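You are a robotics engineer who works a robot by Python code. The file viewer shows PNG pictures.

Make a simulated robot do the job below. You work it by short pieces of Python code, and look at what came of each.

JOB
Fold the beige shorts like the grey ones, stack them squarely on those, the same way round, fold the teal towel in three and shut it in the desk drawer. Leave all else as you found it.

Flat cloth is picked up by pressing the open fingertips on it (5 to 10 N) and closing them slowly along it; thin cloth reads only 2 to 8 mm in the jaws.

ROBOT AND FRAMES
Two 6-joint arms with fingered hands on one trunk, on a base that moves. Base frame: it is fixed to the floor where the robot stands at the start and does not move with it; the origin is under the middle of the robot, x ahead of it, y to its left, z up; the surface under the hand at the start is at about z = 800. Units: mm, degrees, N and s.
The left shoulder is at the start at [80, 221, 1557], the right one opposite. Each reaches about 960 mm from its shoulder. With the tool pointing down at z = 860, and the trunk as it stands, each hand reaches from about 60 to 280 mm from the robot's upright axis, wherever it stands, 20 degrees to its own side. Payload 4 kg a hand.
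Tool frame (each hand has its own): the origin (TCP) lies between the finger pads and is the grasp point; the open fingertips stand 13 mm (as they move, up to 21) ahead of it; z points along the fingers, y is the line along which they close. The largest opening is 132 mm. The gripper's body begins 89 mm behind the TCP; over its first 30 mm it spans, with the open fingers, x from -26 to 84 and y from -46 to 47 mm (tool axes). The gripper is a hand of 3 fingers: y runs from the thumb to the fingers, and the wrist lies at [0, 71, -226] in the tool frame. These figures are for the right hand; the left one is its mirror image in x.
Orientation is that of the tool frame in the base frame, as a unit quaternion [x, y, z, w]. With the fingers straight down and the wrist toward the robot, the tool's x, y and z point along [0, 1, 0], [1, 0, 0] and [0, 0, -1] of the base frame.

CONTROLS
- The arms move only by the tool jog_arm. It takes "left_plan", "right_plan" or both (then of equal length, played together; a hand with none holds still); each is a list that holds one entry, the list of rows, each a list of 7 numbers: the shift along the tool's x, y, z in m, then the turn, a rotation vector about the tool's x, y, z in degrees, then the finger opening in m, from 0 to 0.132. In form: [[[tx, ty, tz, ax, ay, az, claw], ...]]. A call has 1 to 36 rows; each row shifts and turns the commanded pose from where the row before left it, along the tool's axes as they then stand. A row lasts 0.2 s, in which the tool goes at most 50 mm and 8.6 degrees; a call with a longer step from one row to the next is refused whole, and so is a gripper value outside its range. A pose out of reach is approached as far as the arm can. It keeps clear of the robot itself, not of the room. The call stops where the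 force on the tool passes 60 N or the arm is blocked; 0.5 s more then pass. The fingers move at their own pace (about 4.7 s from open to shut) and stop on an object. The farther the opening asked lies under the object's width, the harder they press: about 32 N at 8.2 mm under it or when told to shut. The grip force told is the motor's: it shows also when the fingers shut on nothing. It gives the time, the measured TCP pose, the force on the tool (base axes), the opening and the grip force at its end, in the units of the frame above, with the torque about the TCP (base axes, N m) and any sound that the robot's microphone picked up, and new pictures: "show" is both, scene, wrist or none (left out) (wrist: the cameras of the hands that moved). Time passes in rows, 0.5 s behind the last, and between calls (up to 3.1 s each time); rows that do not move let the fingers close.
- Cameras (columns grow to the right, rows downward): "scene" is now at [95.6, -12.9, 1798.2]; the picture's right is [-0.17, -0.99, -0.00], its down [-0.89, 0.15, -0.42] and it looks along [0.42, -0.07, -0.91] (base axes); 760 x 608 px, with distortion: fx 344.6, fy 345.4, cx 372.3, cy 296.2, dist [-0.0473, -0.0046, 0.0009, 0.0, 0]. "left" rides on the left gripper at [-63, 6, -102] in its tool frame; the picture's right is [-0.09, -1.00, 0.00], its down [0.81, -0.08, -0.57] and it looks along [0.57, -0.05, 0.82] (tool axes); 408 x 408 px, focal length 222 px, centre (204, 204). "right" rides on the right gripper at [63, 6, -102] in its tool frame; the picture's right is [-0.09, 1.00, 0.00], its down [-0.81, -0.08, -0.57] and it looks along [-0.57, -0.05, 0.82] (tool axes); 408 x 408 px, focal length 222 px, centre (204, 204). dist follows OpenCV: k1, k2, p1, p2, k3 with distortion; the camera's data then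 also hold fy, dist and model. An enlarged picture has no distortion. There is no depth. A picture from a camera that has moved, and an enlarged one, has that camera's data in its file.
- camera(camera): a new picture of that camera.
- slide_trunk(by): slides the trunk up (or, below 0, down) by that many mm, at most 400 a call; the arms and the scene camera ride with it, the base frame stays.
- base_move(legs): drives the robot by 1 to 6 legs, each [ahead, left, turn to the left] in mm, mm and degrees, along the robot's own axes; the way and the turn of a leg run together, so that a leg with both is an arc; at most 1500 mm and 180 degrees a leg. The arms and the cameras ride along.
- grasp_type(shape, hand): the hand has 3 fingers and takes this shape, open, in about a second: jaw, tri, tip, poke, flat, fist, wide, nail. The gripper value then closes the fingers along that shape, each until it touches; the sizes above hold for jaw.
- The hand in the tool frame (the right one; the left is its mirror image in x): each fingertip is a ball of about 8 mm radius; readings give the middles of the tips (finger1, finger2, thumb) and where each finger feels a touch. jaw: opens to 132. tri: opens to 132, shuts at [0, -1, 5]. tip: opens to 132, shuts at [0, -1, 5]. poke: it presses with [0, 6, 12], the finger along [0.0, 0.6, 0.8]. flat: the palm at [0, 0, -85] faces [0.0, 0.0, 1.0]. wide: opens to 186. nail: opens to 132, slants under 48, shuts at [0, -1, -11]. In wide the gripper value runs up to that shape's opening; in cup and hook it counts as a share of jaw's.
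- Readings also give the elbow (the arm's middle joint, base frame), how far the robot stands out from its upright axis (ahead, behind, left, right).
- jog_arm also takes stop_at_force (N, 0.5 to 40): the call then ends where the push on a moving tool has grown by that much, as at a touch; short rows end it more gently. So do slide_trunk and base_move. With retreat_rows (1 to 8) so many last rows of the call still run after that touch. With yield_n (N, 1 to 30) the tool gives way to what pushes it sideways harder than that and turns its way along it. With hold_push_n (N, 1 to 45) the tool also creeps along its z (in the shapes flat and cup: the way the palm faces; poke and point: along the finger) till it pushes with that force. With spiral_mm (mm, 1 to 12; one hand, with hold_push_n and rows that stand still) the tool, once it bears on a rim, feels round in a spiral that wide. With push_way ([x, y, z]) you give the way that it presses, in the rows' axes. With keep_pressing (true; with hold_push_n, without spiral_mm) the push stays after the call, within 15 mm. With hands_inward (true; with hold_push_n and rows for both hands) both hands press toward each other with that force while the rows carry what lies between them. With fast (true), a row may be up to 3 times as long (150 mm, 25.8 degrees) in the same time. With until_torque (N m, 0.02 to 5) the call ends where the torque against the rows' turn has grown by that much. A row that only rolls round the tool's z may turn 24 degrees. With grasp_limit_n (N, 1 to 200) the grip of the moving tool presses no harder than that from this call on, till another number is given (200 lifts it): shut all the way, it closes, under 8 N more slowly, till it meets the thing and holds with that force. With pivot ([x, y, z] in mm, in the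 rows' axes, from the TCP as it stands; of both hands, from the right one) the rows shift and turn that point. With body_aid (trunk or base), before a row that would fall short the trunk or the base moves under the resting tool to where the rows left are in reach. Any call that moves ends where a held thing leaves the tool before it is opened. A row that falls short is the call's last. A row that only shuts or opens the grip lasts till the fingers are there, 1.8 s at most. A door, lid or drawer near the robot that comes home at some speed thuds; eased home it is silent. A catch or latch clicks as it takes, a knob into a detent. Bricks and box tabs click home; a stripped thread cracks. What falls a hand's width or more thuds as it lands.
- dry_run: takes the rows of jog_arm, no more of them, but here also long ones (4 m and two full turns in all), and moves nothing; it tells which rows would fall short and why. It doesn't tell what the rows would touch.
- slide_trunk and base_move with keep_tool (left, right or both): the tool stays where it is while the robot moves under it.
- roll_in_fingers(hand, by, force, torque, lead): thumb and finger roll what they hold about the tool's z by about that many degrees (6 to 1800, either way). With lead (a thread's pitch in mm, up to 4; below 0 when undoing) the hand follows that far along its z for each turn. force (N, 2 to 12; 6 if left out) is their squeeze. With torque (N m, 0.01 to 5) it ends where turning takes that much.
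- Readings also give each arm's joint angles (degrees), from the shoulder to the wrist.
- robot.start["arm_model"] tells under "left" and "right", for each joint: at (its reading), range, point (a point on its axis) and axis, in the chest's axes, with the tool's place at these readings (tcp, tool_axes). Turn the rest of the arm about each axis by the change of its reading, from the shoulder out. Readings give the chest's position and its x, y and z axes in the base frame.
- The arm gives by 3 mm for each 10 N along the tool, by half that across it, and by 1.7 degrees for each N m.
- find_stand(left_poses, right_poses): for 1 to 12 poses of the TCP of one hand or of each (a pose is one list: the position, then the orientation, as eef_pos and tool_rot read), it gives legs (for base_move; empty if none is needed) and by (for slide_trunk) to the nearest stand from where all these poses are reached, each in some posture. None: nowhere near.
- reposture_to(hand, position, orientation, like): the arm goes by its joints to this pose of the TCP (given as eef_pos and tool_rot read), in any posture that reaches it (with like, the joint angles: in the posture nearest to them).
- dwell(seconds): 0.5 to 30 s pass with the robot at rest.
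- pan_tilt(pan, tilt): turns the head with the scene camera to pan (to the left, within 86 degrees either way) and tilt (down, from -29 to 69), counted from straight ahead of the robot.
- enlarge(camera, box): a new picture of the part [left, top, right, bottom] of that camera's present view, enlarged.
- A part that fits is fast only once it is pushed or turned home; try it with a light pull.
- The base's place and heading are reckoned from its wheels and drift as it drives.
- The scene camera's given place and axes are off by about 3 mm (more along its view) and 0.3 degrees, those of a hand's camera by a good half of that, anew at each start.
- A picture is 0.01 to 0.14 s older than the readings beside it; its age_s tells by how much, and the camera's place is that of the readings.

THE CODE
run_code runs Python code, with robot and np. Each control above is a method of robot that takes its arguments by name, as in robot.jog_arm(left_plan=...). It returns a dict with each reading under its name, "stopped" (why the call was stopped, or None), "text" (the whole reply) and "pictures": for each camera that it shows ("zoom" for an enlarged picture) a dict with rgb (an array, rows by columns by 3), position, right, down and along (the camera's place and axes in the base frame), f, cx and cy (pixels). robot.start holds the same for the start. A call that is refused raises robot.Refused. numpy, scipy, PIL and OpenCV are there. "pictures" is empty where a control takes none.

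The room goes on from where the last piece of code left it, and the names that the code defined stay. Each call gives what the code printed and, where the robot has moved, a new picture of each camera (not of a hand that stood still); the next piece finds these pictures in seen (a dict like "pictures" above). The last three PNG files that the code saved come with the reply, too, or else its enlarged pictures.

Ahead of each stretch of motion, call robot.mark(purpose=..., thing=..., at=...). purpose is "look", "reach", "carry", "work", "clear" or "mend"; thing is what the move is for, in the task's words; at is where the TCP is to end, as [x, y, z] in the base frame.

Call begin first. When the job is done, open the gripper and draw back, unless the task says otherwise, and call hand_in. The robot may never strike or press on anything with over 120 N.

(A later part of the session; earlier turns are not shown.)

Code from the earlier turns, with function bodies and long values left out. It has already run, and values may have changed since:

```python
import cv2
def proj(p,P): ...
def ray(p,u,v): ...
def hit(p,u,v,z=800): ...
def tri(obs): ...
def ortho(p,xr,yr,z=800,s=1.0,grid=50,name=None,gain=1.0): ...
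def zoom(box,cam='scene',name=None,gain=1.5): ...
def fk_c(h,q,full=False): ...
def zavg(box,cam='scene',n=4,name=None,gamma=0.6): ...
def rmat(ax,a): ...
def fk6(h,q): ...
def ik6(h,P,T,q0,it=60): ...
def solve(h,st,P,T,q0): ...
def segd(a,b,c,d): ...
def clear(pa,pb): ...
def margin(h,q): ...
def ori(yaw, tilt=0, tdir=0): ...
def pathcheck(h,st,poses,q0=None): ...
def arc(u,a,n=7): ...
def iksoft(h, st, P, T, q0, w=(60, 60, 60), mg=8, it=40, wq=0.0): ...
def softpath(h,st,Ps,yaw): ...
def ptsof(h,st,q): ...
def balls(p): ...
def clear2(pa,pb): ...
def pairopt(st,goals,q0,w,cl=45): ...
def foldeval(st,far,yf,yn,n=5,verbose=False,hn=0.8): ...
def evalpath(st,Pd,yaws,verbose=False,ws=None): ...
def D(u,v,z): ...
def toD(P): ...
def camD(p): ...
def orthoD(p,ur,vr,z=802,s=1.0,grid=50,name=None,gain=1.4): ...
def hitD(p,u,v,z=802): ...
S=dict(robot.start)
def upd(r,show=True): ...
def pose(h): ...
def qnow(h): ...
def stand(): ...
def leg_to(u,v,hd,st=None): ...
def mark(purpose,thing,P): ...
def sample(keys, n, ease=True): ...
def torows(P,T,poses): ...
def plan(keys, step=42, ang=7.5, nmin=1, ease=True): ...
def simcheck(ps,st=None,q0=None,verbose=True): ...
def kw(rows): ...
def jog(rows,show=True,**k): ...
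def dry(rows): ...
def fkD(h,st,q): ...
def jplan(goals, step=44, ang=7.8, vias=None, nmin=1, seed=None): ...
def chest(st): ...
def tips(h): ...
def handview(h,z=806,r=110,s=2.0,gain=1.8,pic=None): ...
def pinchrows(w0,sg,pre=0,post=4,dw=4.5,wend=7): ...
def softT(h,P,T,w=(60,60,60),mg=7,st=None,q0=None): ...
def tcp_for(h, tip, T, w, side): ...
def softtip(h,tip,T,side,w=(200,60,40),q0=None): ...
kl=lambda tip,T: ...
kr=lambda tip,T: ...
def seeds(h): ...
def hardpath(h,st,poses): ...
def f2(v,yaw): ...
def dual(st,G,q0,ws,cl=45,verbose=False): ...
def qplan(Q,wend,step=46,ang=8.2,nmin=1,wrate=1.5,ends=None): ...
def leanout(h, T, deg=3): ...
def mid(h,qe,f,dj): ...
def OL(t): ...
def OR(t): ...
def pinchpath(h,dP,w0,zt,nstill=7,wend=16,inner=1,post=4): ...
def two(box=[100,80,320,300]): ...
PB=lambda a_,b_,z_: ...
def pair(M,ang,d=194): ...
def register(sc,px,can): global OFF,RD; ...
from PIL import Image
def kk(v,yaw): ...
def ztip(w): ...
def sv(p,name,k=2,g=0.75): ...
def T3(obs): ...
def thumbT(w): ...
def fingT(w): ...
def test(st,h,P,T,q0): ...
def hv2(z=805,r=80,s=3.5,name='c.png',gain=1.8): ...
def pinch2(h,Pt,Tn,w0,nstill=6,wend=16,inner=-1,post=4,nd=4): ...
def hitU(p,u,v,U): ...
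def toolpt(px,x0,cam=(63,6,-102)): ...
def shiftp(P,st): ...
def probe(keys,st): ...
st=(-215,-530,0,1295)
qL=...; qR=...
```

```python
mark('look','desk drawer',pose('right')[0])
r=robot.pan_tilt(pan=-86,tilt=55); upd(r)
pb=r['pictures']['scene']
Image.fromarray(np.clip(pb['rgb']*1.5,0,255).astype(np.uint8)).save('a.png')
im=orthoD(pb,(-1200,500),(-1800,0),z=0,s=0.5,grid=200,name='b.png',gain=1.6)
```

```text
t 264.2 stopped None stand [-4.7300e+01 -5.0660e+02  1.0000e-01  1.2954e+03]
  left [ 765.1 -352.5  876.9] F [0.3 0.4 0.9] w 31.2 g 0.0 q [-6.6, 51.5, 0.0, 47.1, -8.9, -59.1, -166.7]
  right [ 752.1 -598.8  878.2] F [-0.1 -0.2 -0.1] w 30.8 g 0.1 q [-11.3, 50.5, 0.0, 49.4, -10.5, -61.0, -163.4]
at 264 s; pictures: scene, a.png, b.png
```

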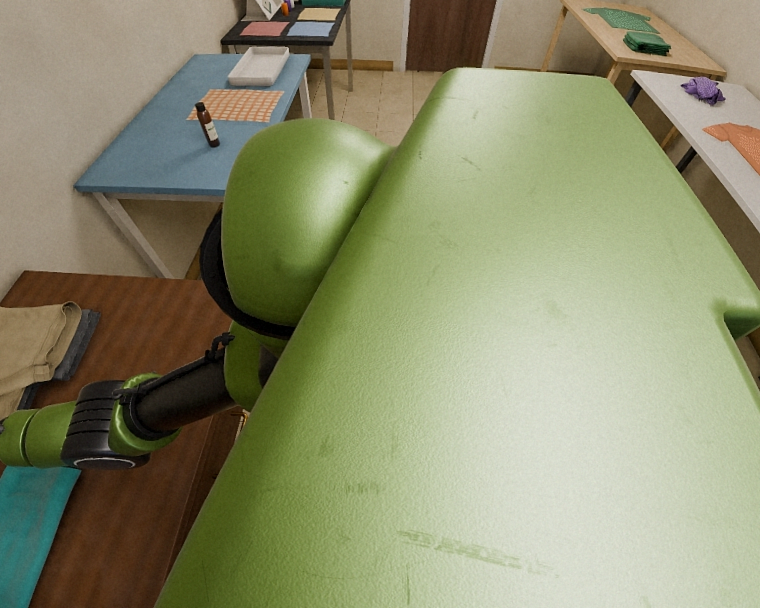

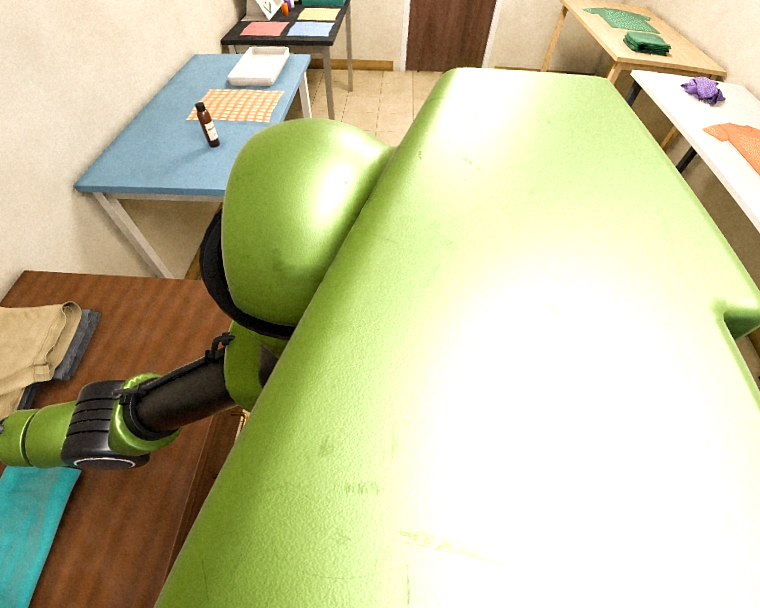

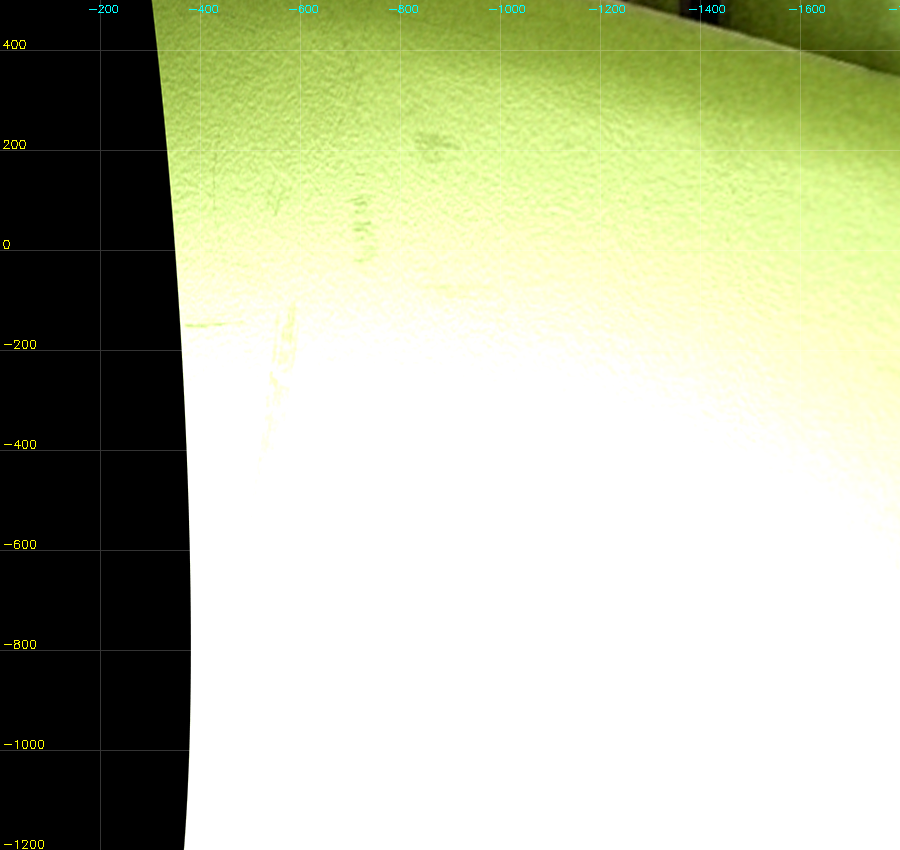

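```python
for z in (700,750,800,850): print(z,[hitD(pb,*px,z).tolist() for px in [(632,71),(700,152),(759,225)]])
print('leg foot?',hitD(pb,681,170,0), 'skirting',hitD(pb,748,352,0))
```

```text
700 [[-1465.1, -3005.3, 700.0], [-1449.2, -2112.6, 700.0], [-1457.0, -1624.0, 700.0]]
750 [[-1379.0, -2862.1, 750.0], [-1364.1, -2022.1, 750.0], [-1371.4, -1562.2, 750.0]]
800 [[-1292.9, -2718.9, 800.0], [-1278.9, -1931.5, 800.0], [-1285.8, -1500.5, 800.0]]
850 [[-1206.9, -2575.8, 850.0], [-1193.8, -1841.0, 850.0], [-1200.2, -1438.8, 850.0]]
leg foot? [-2312.5 -3072.5     0. ] skirting [-1953.2 -1448.4     0. ]
at 264 s; pictures: none, as the robot has not moved
```

```python
mark('reach','desk drawer',(586,-620,878))
r=robot.pan_tilt(pan=-5,tilt=60); upd(r,False)
leg=leg_to(-213,-529,0); print(leg)
r=robot.base_move(legs=[leg] if np.ndim(leg)==1 else leg); upd(r)
sc=r['pictures']['scene']
Image.fromarray(np.clip(sc['rgb']*1.4,0,255).astype(np.uint8)).resize((1520,1216)).save('a.png')
```

```text
[-165.69689538126863, -22.237672153590125, -0.09360940801432527]
t 268.5 stopped None stand [-2.1210e+02 -5.2950e+02 -2.0000e-01  1.2954e+03]
  left [ 600.5 -377.8  876.7] F [-1.   0.9  0.8] w 31.2 g 0.0 q [-6.6, 51.5, 0.0, 47.2, -8.9, -59.2, -166.7]
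  right [ 587.1 -624.2  878.5] F [-0.4 -0.4  0.2] w 30.8 g 0.0 q [-11.3, 50.5, 0.0, 49.3, -10.5, -61.0, -163.5]
at 268 s; pictures: scene, right, left, a.png
```

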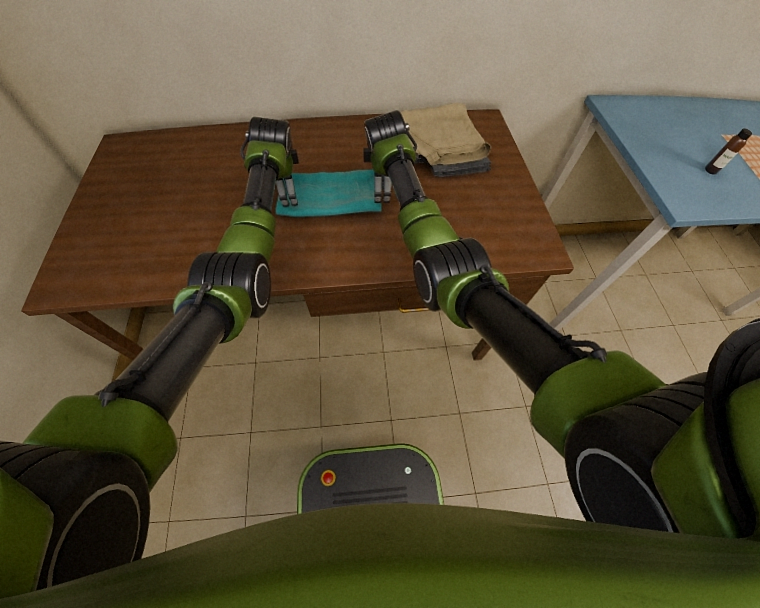

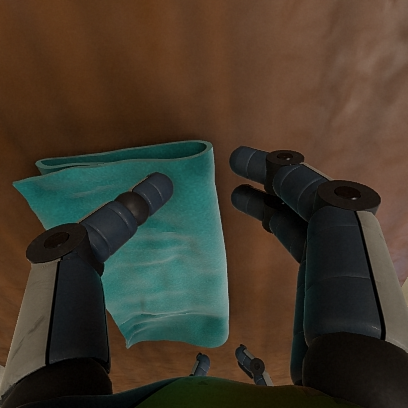

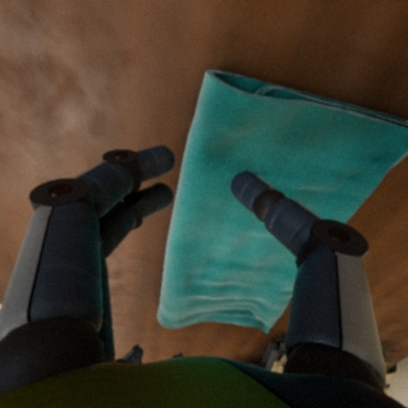

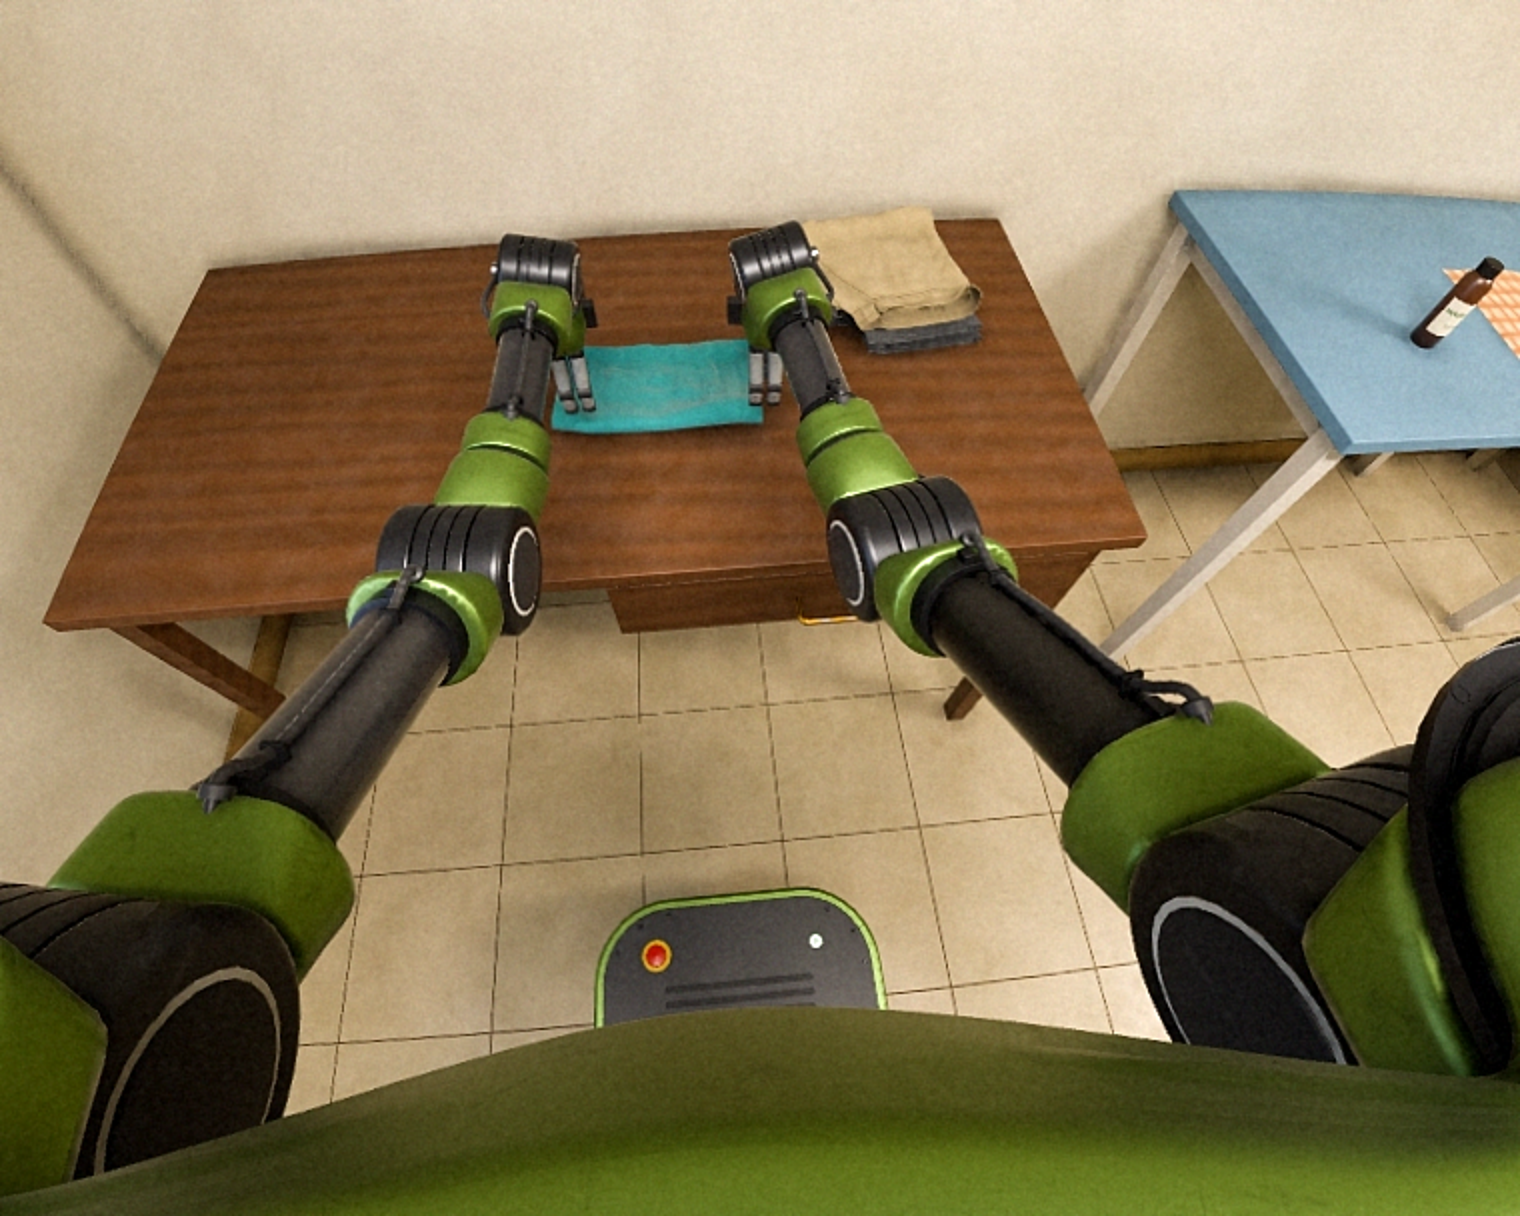

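```python
zl=zavg([190,40,408,180],cam='left',n=5); sv(zl,'a.png')
zr=zavg([0,110,240,220],cam='right',n=4); sv(zr,'b.png')
za=zavg([15,285,95,340],n=3); zb=zavg([525,245,605,300],n=3); zc=zavg([290,270,450,335],n=3)
def g(p,gm=0.6):
    im=p['rgb'].astype(float); return np.clip(255*(im/np.percentile(im,99.7))**gm,0,255).astype(np.uint8)
print(za['rgb'].shape,zb['rgb'].shape,zc['rgb'].shape)
Image.fromarray(np.vstack([np.hstack([g(za),g(zb)]),np.hstack([g(zc),0*g(zc)])])).save('c.png')
```

```text
(607, 760, 3) (607, 760, 3) (607, 760, 3)
at 268 s; pictures: a.png, b.png, c.png
```

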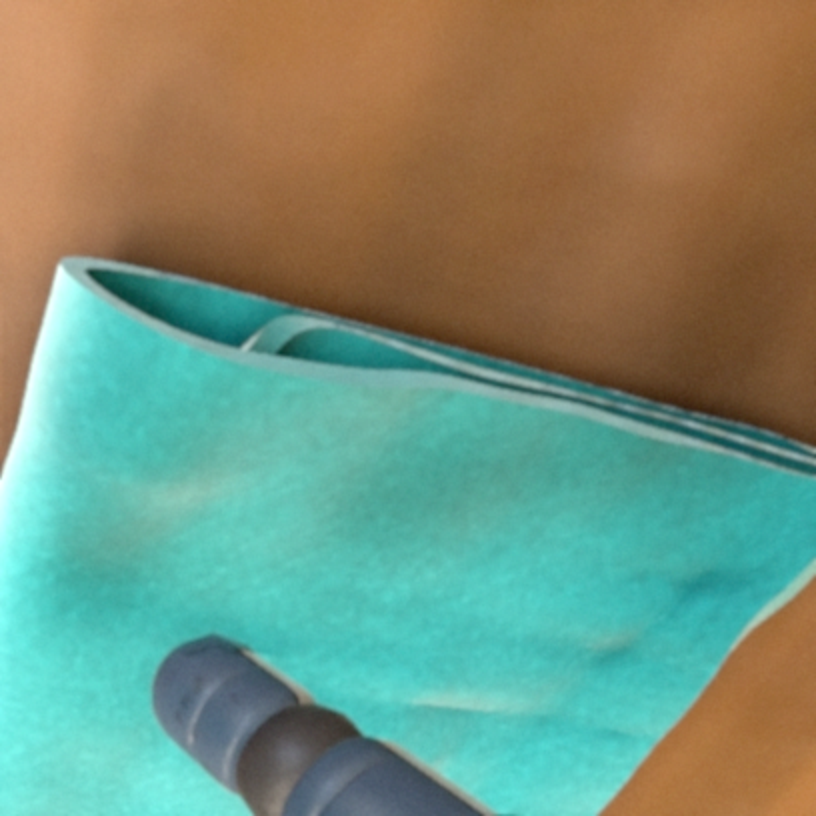

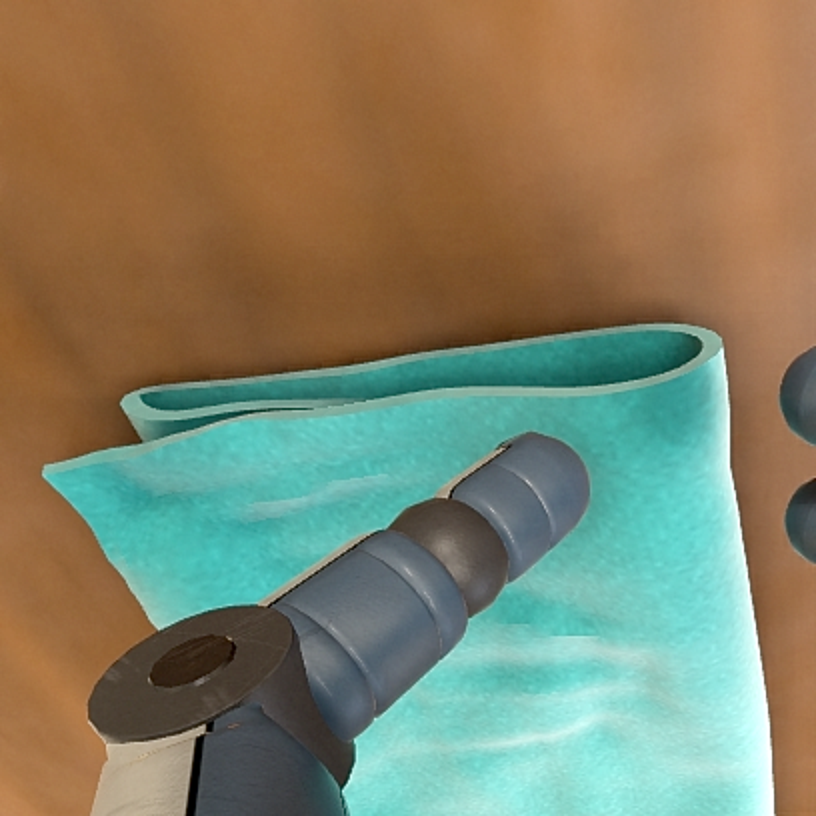

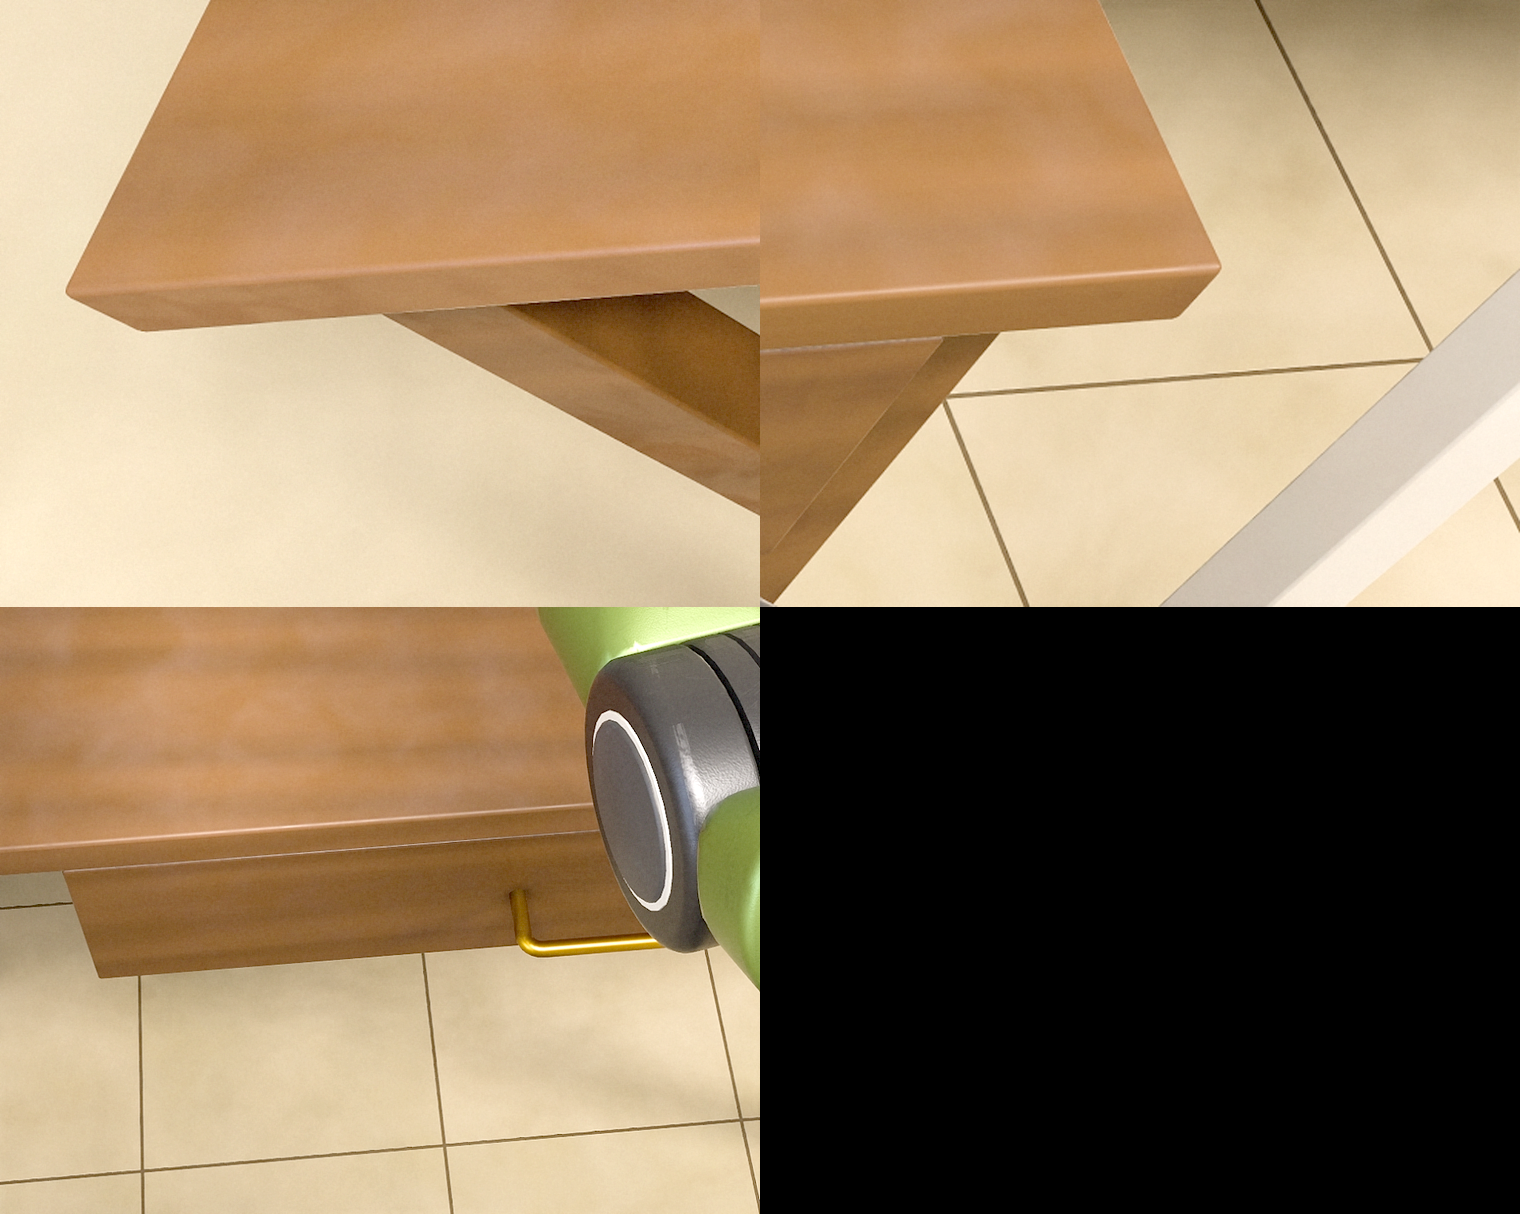

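```python
print('corners',hitD(za,66,293,800),hitD(zb,461,266,800),'edge',hitD(zc,0,241,800),hitD(zc,590,197,800))
for U in (348,350,352): print(U,'under',hitU(zc,300,245,U),'root',hitU(zc,517,286,U),'LL',hitU(zc,100,370,U),'UL',hitU(zc,65,264,U))
for z in (700,706,712): print(z,hitD(zc,545,342,z),hitD(zc,650,334,z))
print('left end: crease',hitD(zl,60/2,262/2,812),'inner',hitD(zl,285/2,318/2,810),hitD(zl,245/2,348/2,815))
print('right end: crease',hitD(zr,724/2,345/2,812),'far',hitD(zr,121/2,403/2,810),'top corner',hitD(zr,44/2,468/2,825))
hv2(z=812,r=130,s=2.5,name='c.png')
```

```text
corners [350.9 331.1 800. ] [  350.  -1113.1   800. ] edge [ 351.2 -368.6  800. ] [ 350.4 -683.7  800. ]
348 under [ 348.  -526.3  777.4] root [ 348.  -649.9  711.9] LL [ 348.  -397.9  647.6] UL [ 348.  -398.9  776.6]
350 under [ 350.  -526.3  774. ] root [ 350.  -650.4  708.3] LL [ 350.  -397.3  643.7] UL [ 350.  -398.3  773.2]
352 under [ 352.  -526.3  770.7] root [ 352.  -650.9  704.6] LL [ 352.  -396.7  639.8] UL [ 352.  -397.7  769.9]
700 [ 316.1 -662.9  700. ] [ 315.8 -724.5  700. ]
706 [ 313.1 -662.   706. ] [ 312.8 -723.1  706. ]
712 [ 310.1 -661.1  712. ] [ 309.8 -721.8  712. ]
left end: crease [ 591.7 -327.3  812. ] inner [ 633.4 -328.8  810. ] [ 626.6 -334.2  815. ]
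right end: crease [ 580.2 -623.2  812. ] far [ 727.7 -630.3  810. ] top corner [ 742.1 -622.8  825. ]
at 268 s; pictures: c.png
```

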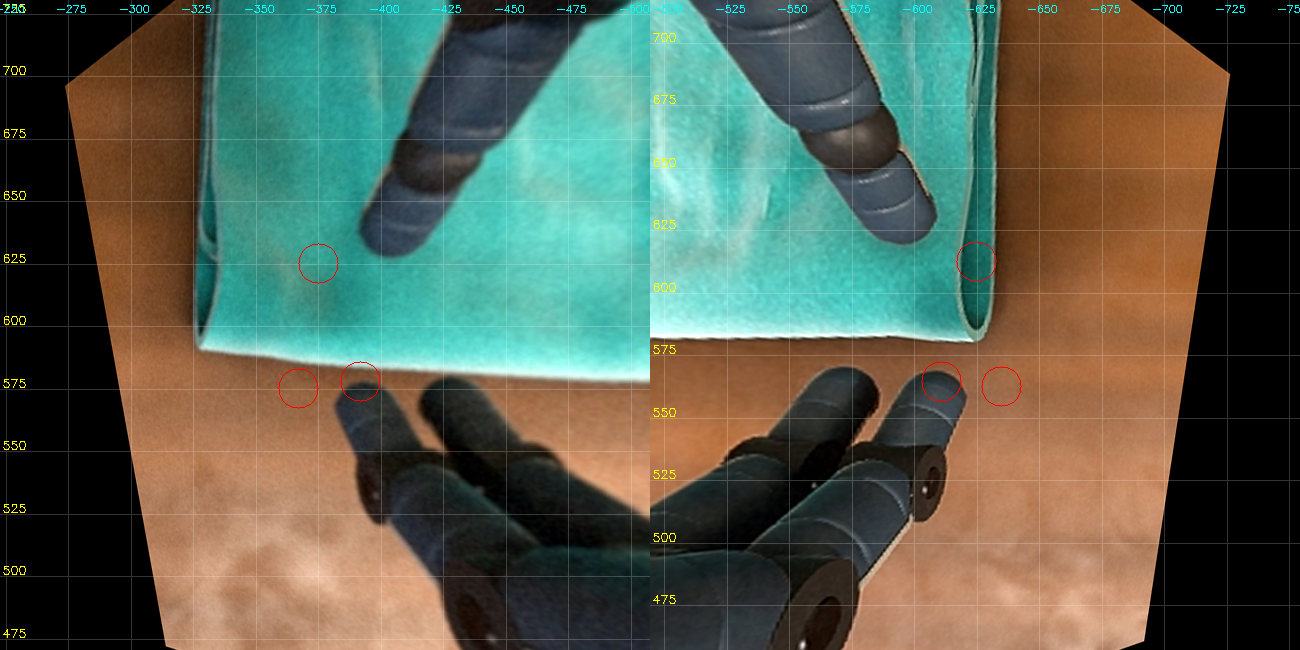

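```python
TH=ori(175,40,355); BAR=np.array([313,-705,706.5])
G=BAR+10*TH[:,2]+3*TH[:,1]; PRE=G-42*TH[:,2]; print(G,PRE)
keys={'right':[((440,-660,875),ori(175,14,358),28),((315,-692,838),ori(175,30,356),28),((276,-700,775),ori(175,38,355),28),(PRE,TH,28)]}
rows,ps=plan(keys,step=40,ang=7)
for p,t,w in ps['right']: print(np.round(p+t@thumbT(w)),np.round(p+t@np.array([0,-52,-45])),np.round(p+t@fingT(w)))
simcheck(ps); dry(rows)
```

```text
[ 317.11402785 -705.3599308   696.91119274] [ 290.21968028 -703.00698027  729.08505935]
[ 593. -630.  875.] [ 619. -632.  925.] [ 544. -627.  872.]
[ 570. -636.  876.] [ 595. -638.  926.] [ 522. -632.  871.]
[ 544. -642.  876.] [ 567. -644.  928.] [ 497. -639.  870.]
[ 515. -649.  877.] [ 536. -651.  929.] [ 469. -646.  868.]
[ 484. -657.  877.] [ 502. -659.  931.] [ 440. -653.  866.]
[ 451. -665.  876.] [ 466. -667.  931.] [ 408. -661.  863.]
[ 414. -674.  872.] [ 426. -676.  928.] [ 372. -671.  855.]
[ 377. -684.  863.] [ 385. -685.  919.] [ 337. -680.  843.]
[ 347. -692.  851.] [ 350. -692.  909.] [ 308. -688.  829.]
[ 328. -696.  839.] [ 328. -696.  896.] [ 291. -692.  815.]
[ 313. -698.  823.] [ 311. -698.  880.] [ 277. -695.  797.]
[ 302. -700.  806.] [ 298. -700.  863.] [ 267. -697.  779.]
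[ 297. -701.  790.] [ 290. -701.  847.] [ 262. -698.  762.]
[ 296. -702.  778.] [ 289. -702.  835.] [ 262. -699.  749.]
[ 297. -703.  767.] [ 289. -703.  824.] [ 263. -700.  738.]
[ 299. -704.  758.] [ 291. -703.  815.] [ 265. -701.  729.]
[ 302. -704.  751.] [ 293. -704.  807.] [ 268. -701.  721.]
[ 306. -705.  745.] [ 297. -704.  802.] [ 272. -702.  715.]
[ 310. -705.  740.] [ 301. -704.  797.] [ 276. -702.  711.]
n 19 err [0, 0, 0, 0, 0, 0, 0, 0, 0, 0, 0, 0, 0, 0, 0, 0, 0, 0, 0] 
 minmargin 9 clear 124 max u 597 {'left': array([  -7.,   52.,   47.,   -9.,  -59., -167.]), 'right': array([-18., -21., 105., -78., -23., -99.])}
every row is in reach
right fingertips at the last pose, as now bent (base frame): [[353.0, -669.0, 709.0], [352.0, -645.0, 710.0], [389.0, -657.0, 742.0]]
at 268 s; pictures: scene
```

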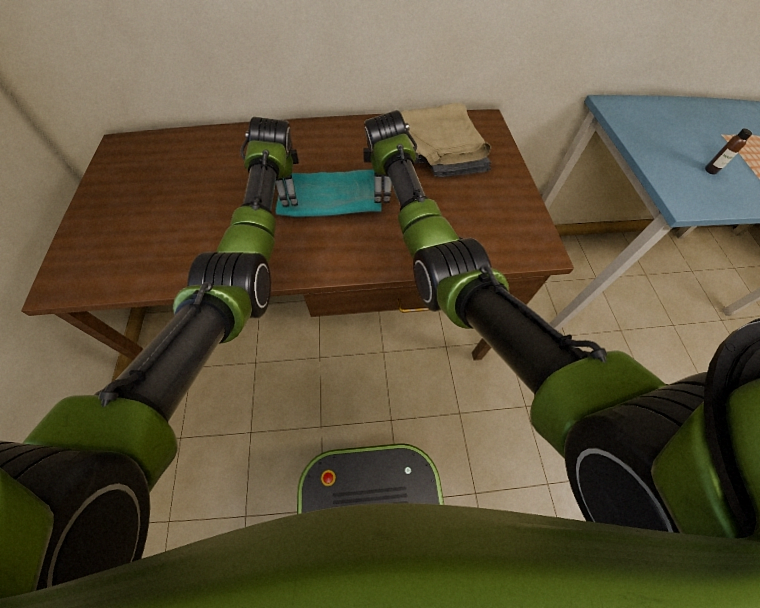

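```python
mark('reach','desk drawer',G)
r=jog(rows)
pr=zavg([0,0,408,408],cam='right',n=3)
im=g(pr,0.6); im=cv2.resize(im,(816,816))
for Pw,c in [(BAR+[0,dv,0],(255,0,0)) for dv in (-70,-40,-20,0,20,40)]+[(np.array([350.5,-650,707]),(0,0,255)),(np.array([350.5,-790,707]),(0,0,255))]:
    x,y=proj(pr,D(*Pw)); cv2.circle(im,(int(2*x),int(2*y)),4,c,-1)
Image.fromarray(im).save('a.png')
zc=zavg([340,260,480,370],n=2,name='b.png')
print(np.round(tips('right')))
```

```text
t 272.7 stopped None stand [-2.1220e+02 -5.2960e+02 -2.0000e-01  1.2954e+03]
  left [ 600.  -378.1  877. ] F [ 0.1  0.6 -0.2] w 31.2 g 0.2 q [-6.6, 51.9, 0.0, 46.2, -8.9, -58.7, -166.6]
  right [ 289.1 -703.8  729.7] F [-0.5  0.  -1.8] w 27.8 g 0.2 q [-16.0, -22.1, 0.0, 105.8, -78.5, -21.1, -98.3]
[[ 275. -715.  713.]
 [ 276. -691.  712.]
 [ 309. -706.  741.]]
at 273 s; pictures: scene, right, a.png, b.png
```

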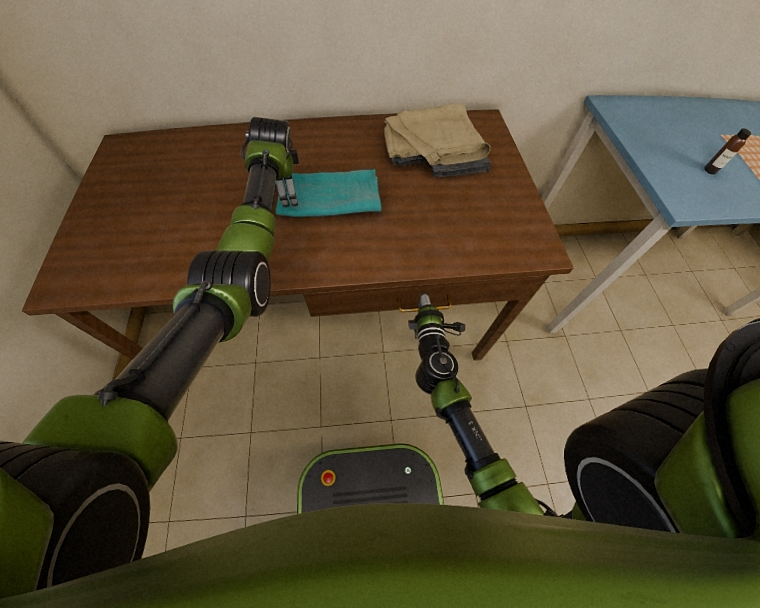

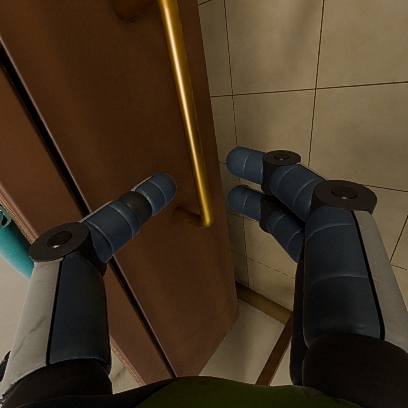

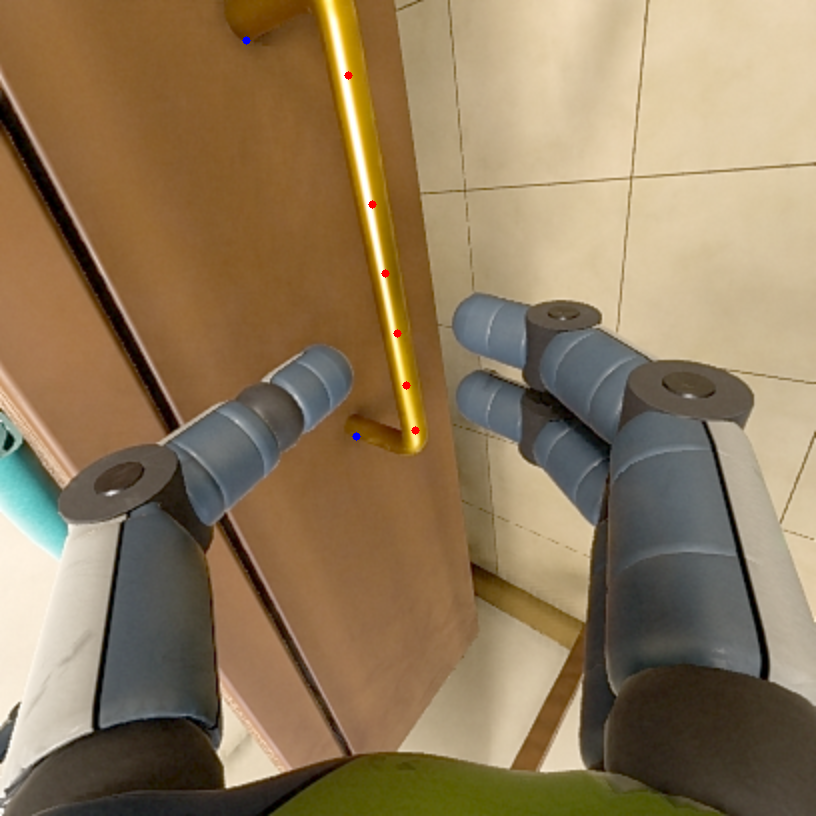

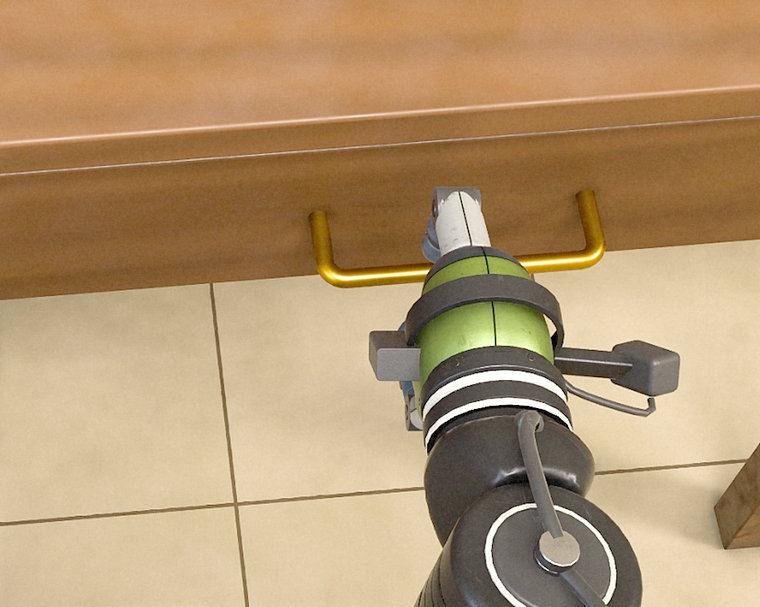

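```python
G1=G-1.5*TH[:,2]
rows,ps=plan({'right':[(G1,TH,28)]},step=9)
mark('reach','desk drawer',G1)
r=jog(rows,stop_at_force=6)
if not r['stopped']:
    G2=G1-3*TH[:,1]
    L=[(G1+(G2-G1)*min(1,(i+1)/4),TH,w) for i,w in enumerate([22,16,0,0,0,0])]
    r=jog({'right':torows(*pose('right'),L)})
    print(S['right_fingertips'],r.get('right_touch'))
    zr=zavg([80,60,330,310],cam='right',n=2); sv(zr,'a.png')
```

```text
t 275.4 stopped None stand [-2.1220e+02 -5.2960e+02 -2.0000e-01  1.2954e+03]
  left [ 600.  -378.1  877. ] F [ 0.2  0.5 -0.4] w 31.2 g 0.0 q [-6.6, 51.8, 0.0, 46.3, -8.9, -58.7, -166.6]
  right [ 316.4 -704.8  697.6] F [-0.2  1.  -2.1] w 27.8 g 0.0 q [-14.4, -17.0, 0.0, 96.3, -91.7, -19.2, -85.2]
t 277.5 stopped None stand [-2.1210e+02 -5.2960e+02 -2.0000e-01  1.2954e+03]
  left [ 600.8 -378.3  876.4] F [-0.1 -0.1  0.5] w 31.2 g 0.1 q [-6.6, 51.6, 0.0, 46.8, -8.9, -59.0, -166.7]
  right [ 322.4 -704.9  697.7] F [10.9 -0.2 -2.9] w 5.8 g 32.1 q [-13.8, -16.3, 0.0, 96.3, -88.4, -18.5, -88.0]
[[12.3, 1.9, 0.5], [-11.9, 2.3, 0.5], [-0.1, -3.6, -0.3]] [[9.4, 1.8, -3.2], [-8.9, 2.6, -4.0], [-0.3, -1.7, -4.5]]
at 278 s; pictures: scene, right, a.png
```

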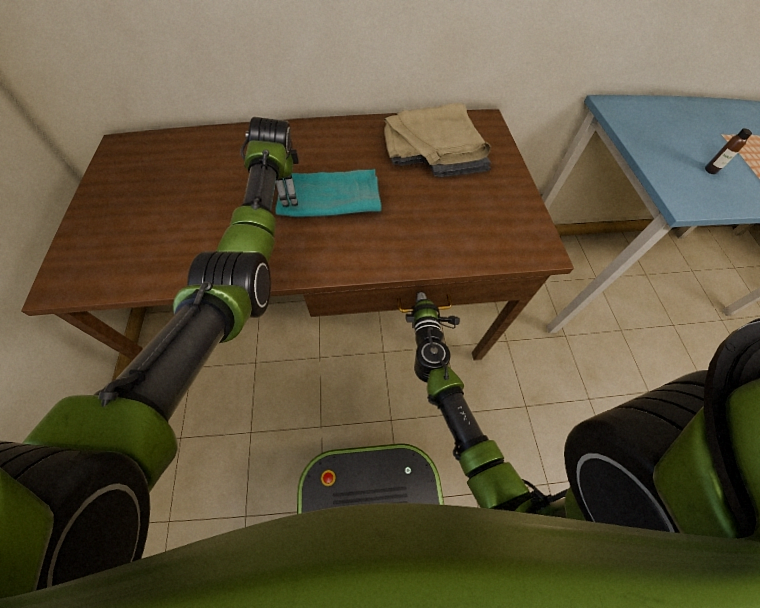

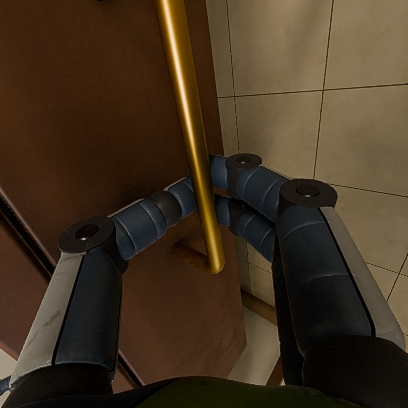

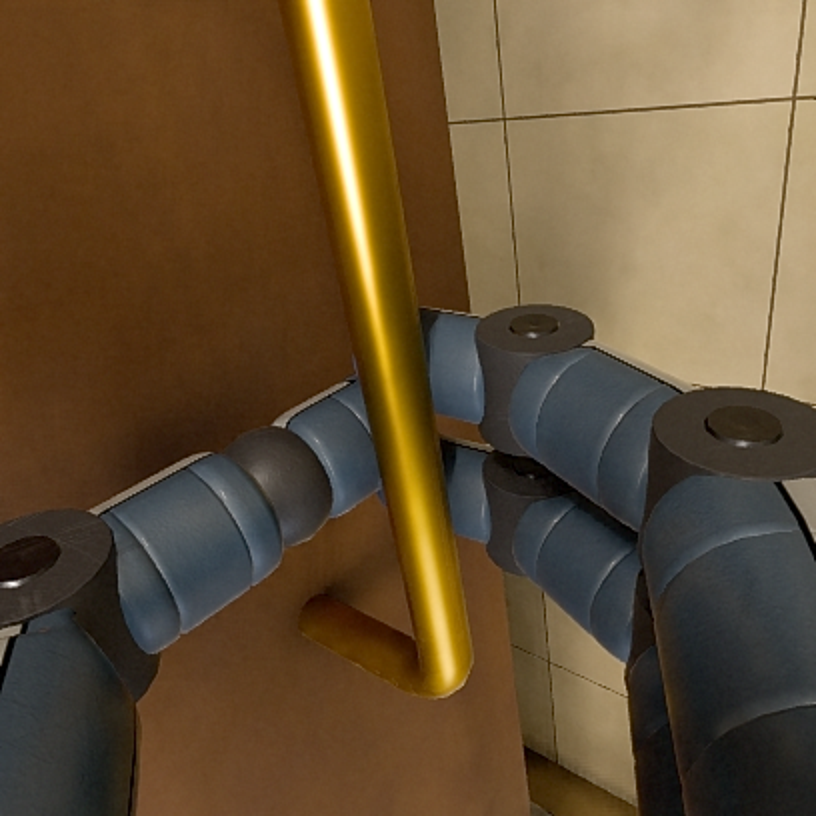

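```python
mark('work','desk drawer',G2-[250,0,0])
dpull=TH.T@np.array([-1.,0,0])
def pullrows(steps,w=0): return {'right':[[*(float(x) for x in dpull*s/1000),0,0,0,w/1000] for s in steps]}
r=jog(pullrows([3,4,5,5,5,5,5]),stop_at_force=24)
print(r['text'][-700:])
```

```text
t 279.4 stopped None stand [-2.1210e+02 -5.2960e+02 -2.0000e-01  1.2954e+03]
  left [ 601.1 -378.4  876.1] F [-0.3  0.1  0.3] w 31.2 g 0.0 q [-6.6, 51.5, 0.0, 47.0, -8.9, -59.1, -166.7]
  right [ 293.8 -704.6  697.5] F [19.8 -0.5 -3.7] w 1.3 g 32.2 q [-15.6, -20.4, 0.0, 99.3, -91.1, -20.2, -84.9]
.3, -3.7]
right_torque: [0.01, -0.11, 0.03]
right_width: 1.3
right_grip_force: 32.2
right_shape: jaw
right_fingertips: [[11.9, 1.3, 2.0], [-12.6, 1.4, 2.1], [-0.5, -5.4, 0.3]]
right_touch: [[9.9, 1.2, -2.9], [-9.7, 2.0, -3.2], [-0.4, -2.8, -4.5]]
right_joint angles: [-15.6, -20.4, 0.0, 99.3, -91.1, -20.2, -84.9]
right_elbow: [-137.0, -776.0, 931.0]
right joints allow a turn about the tool's z of: [330.0, -10.0]
trunk travel left (down, up): [-548.0, 292.0]
robot x, y, heading: [-147.8, -531.0, 5.1]
stands out: [880.0, 290.0, 300.0, 310.0]
chest position: [-141.5, -529.8, 1295.4]
chest axes: [[0.9959, 0.0909, -0.005], [-0.0909, 0.9959, 0.0005], [0.0051, 0.0, 1.0]]
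head pan, tilt: [-5.1, 60.0]
at 279 s; pictures: scene, right
```

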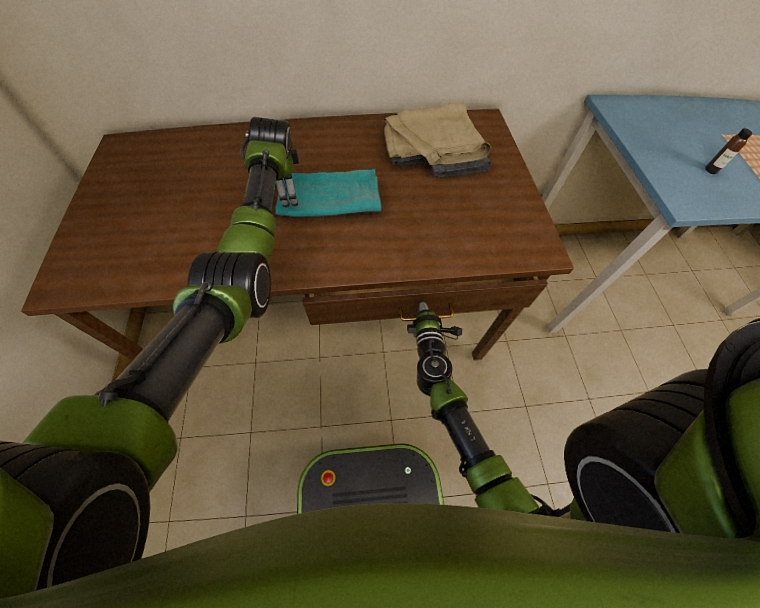

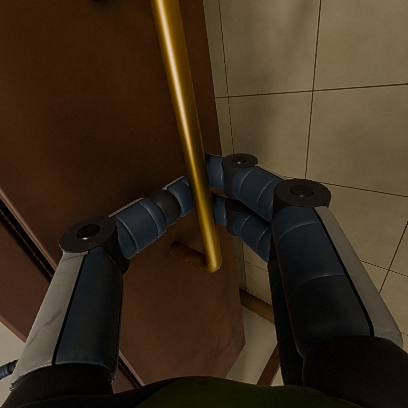

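```python
rows=pullrows([5,8,11,13,14,14,14,14,14,14,14,13,11,8,5]); dry(rows)
r=jog(rows)
print(S['right_fingertips'],r.get('right_touch'))
zc=zavg([280,250,600,440],n=3,name='a.png',gamma=0.55)
```

```text
every row is in reach
right fingertips at the last pose, as now bent (base frame): [[194.0, -688.0, 698.0], [194.0, -664.0, 698.0], [198.0, -676.0, 703.0]]
t 282.9 stopped None stand [-2.1200e+02 -5.2950e+02 -2.0000e-01  1.2953e+03]
  left [ 601.1 -378.6  876.2] F [-0.6  0.2  0.4] w 31.2 g 0.0 q [-6.6, 51.6, 0.0, 46.8, -8.9, -58.9, -166.6]
  right [ 120.6 -704.6  697.4] F [19.3 -0.6 -4.9] w 1.3 g 32.0 q [-50.5, -41.8, 0.0, 109.7, -93.4, -54.3, -69.7]
[[11.9, 1.3, 2.0], [-12.6, 1.4, 2.1], [-0.5, -5.4, 0.3]] [[8.9, 0.7, -3.1], [-9.5, 2.6, -2.9], [0.4, -3.3, -4.7]]
at 283 s; pictures: scene, right, a.png
```

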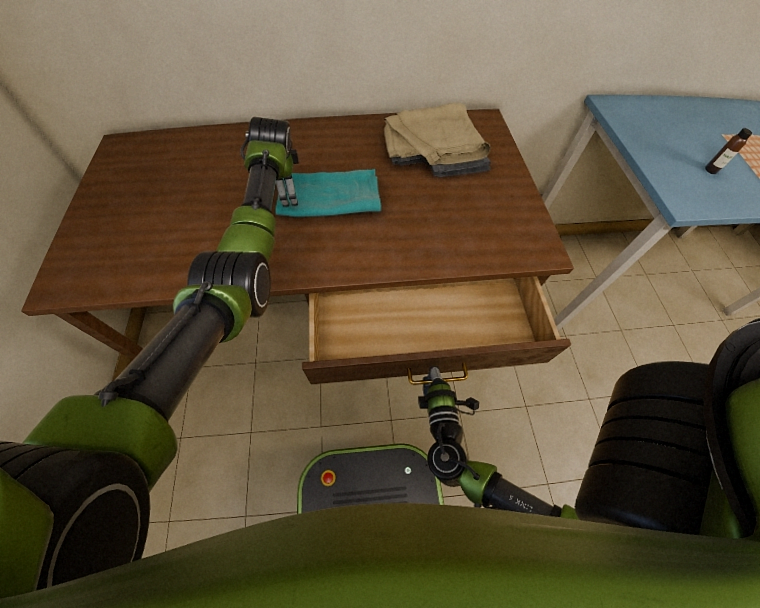

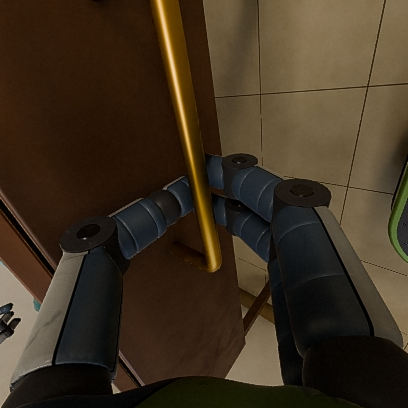

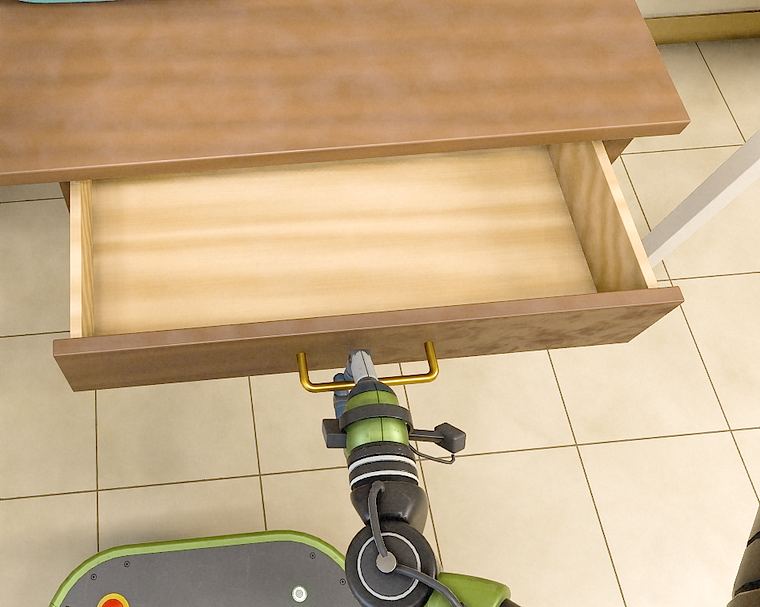

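```python
rows=pullrows([5]*12); dry(rows)
r=jog(rows,stop_at_force=14)
print(S['right_fingertips'],r.get('right_touch'))
zc=zavg([280,250,620,470],n=3,name='a.png',gamma=0.55)
```

```text
every row is in reach
right fingertips at the last pose, as now bent (base frame): [[135.0, -693.0, 698.0], [135.0, -669.0, 698.0], [139.0, -681.0, 703.0]]
t 285.8 stopped None stand [-2.1200e+02 -5.2950e+02 -2.0000e-01  1.2954e+03]
  left [ 601.2 -378.3  875.9] F [-0.1  0.   0.3] w 31.2 g 0.1 q [-6.6, 51.6, 0.0, 46.9, -8.9, -59.0, -166.7]
  right [  59.9 -705.   697.1] F [20.4  4.7 -2.8] w 1.3 g 32.2 q [-98.7, -44.2, 0.0, 110.2, -75.1, -98.0, -63.6]
[[11.9, 1.3, 2.0], [-12.6, 1.4, 2.1], [-0.5, -5.4, 0.3]] [[9.2, 0.0, -2.3], [-8.7, 0.6, -3.1], [0.3, -2.4, -4.1]]
at 286 s; pictures: scene, right, a.png
```

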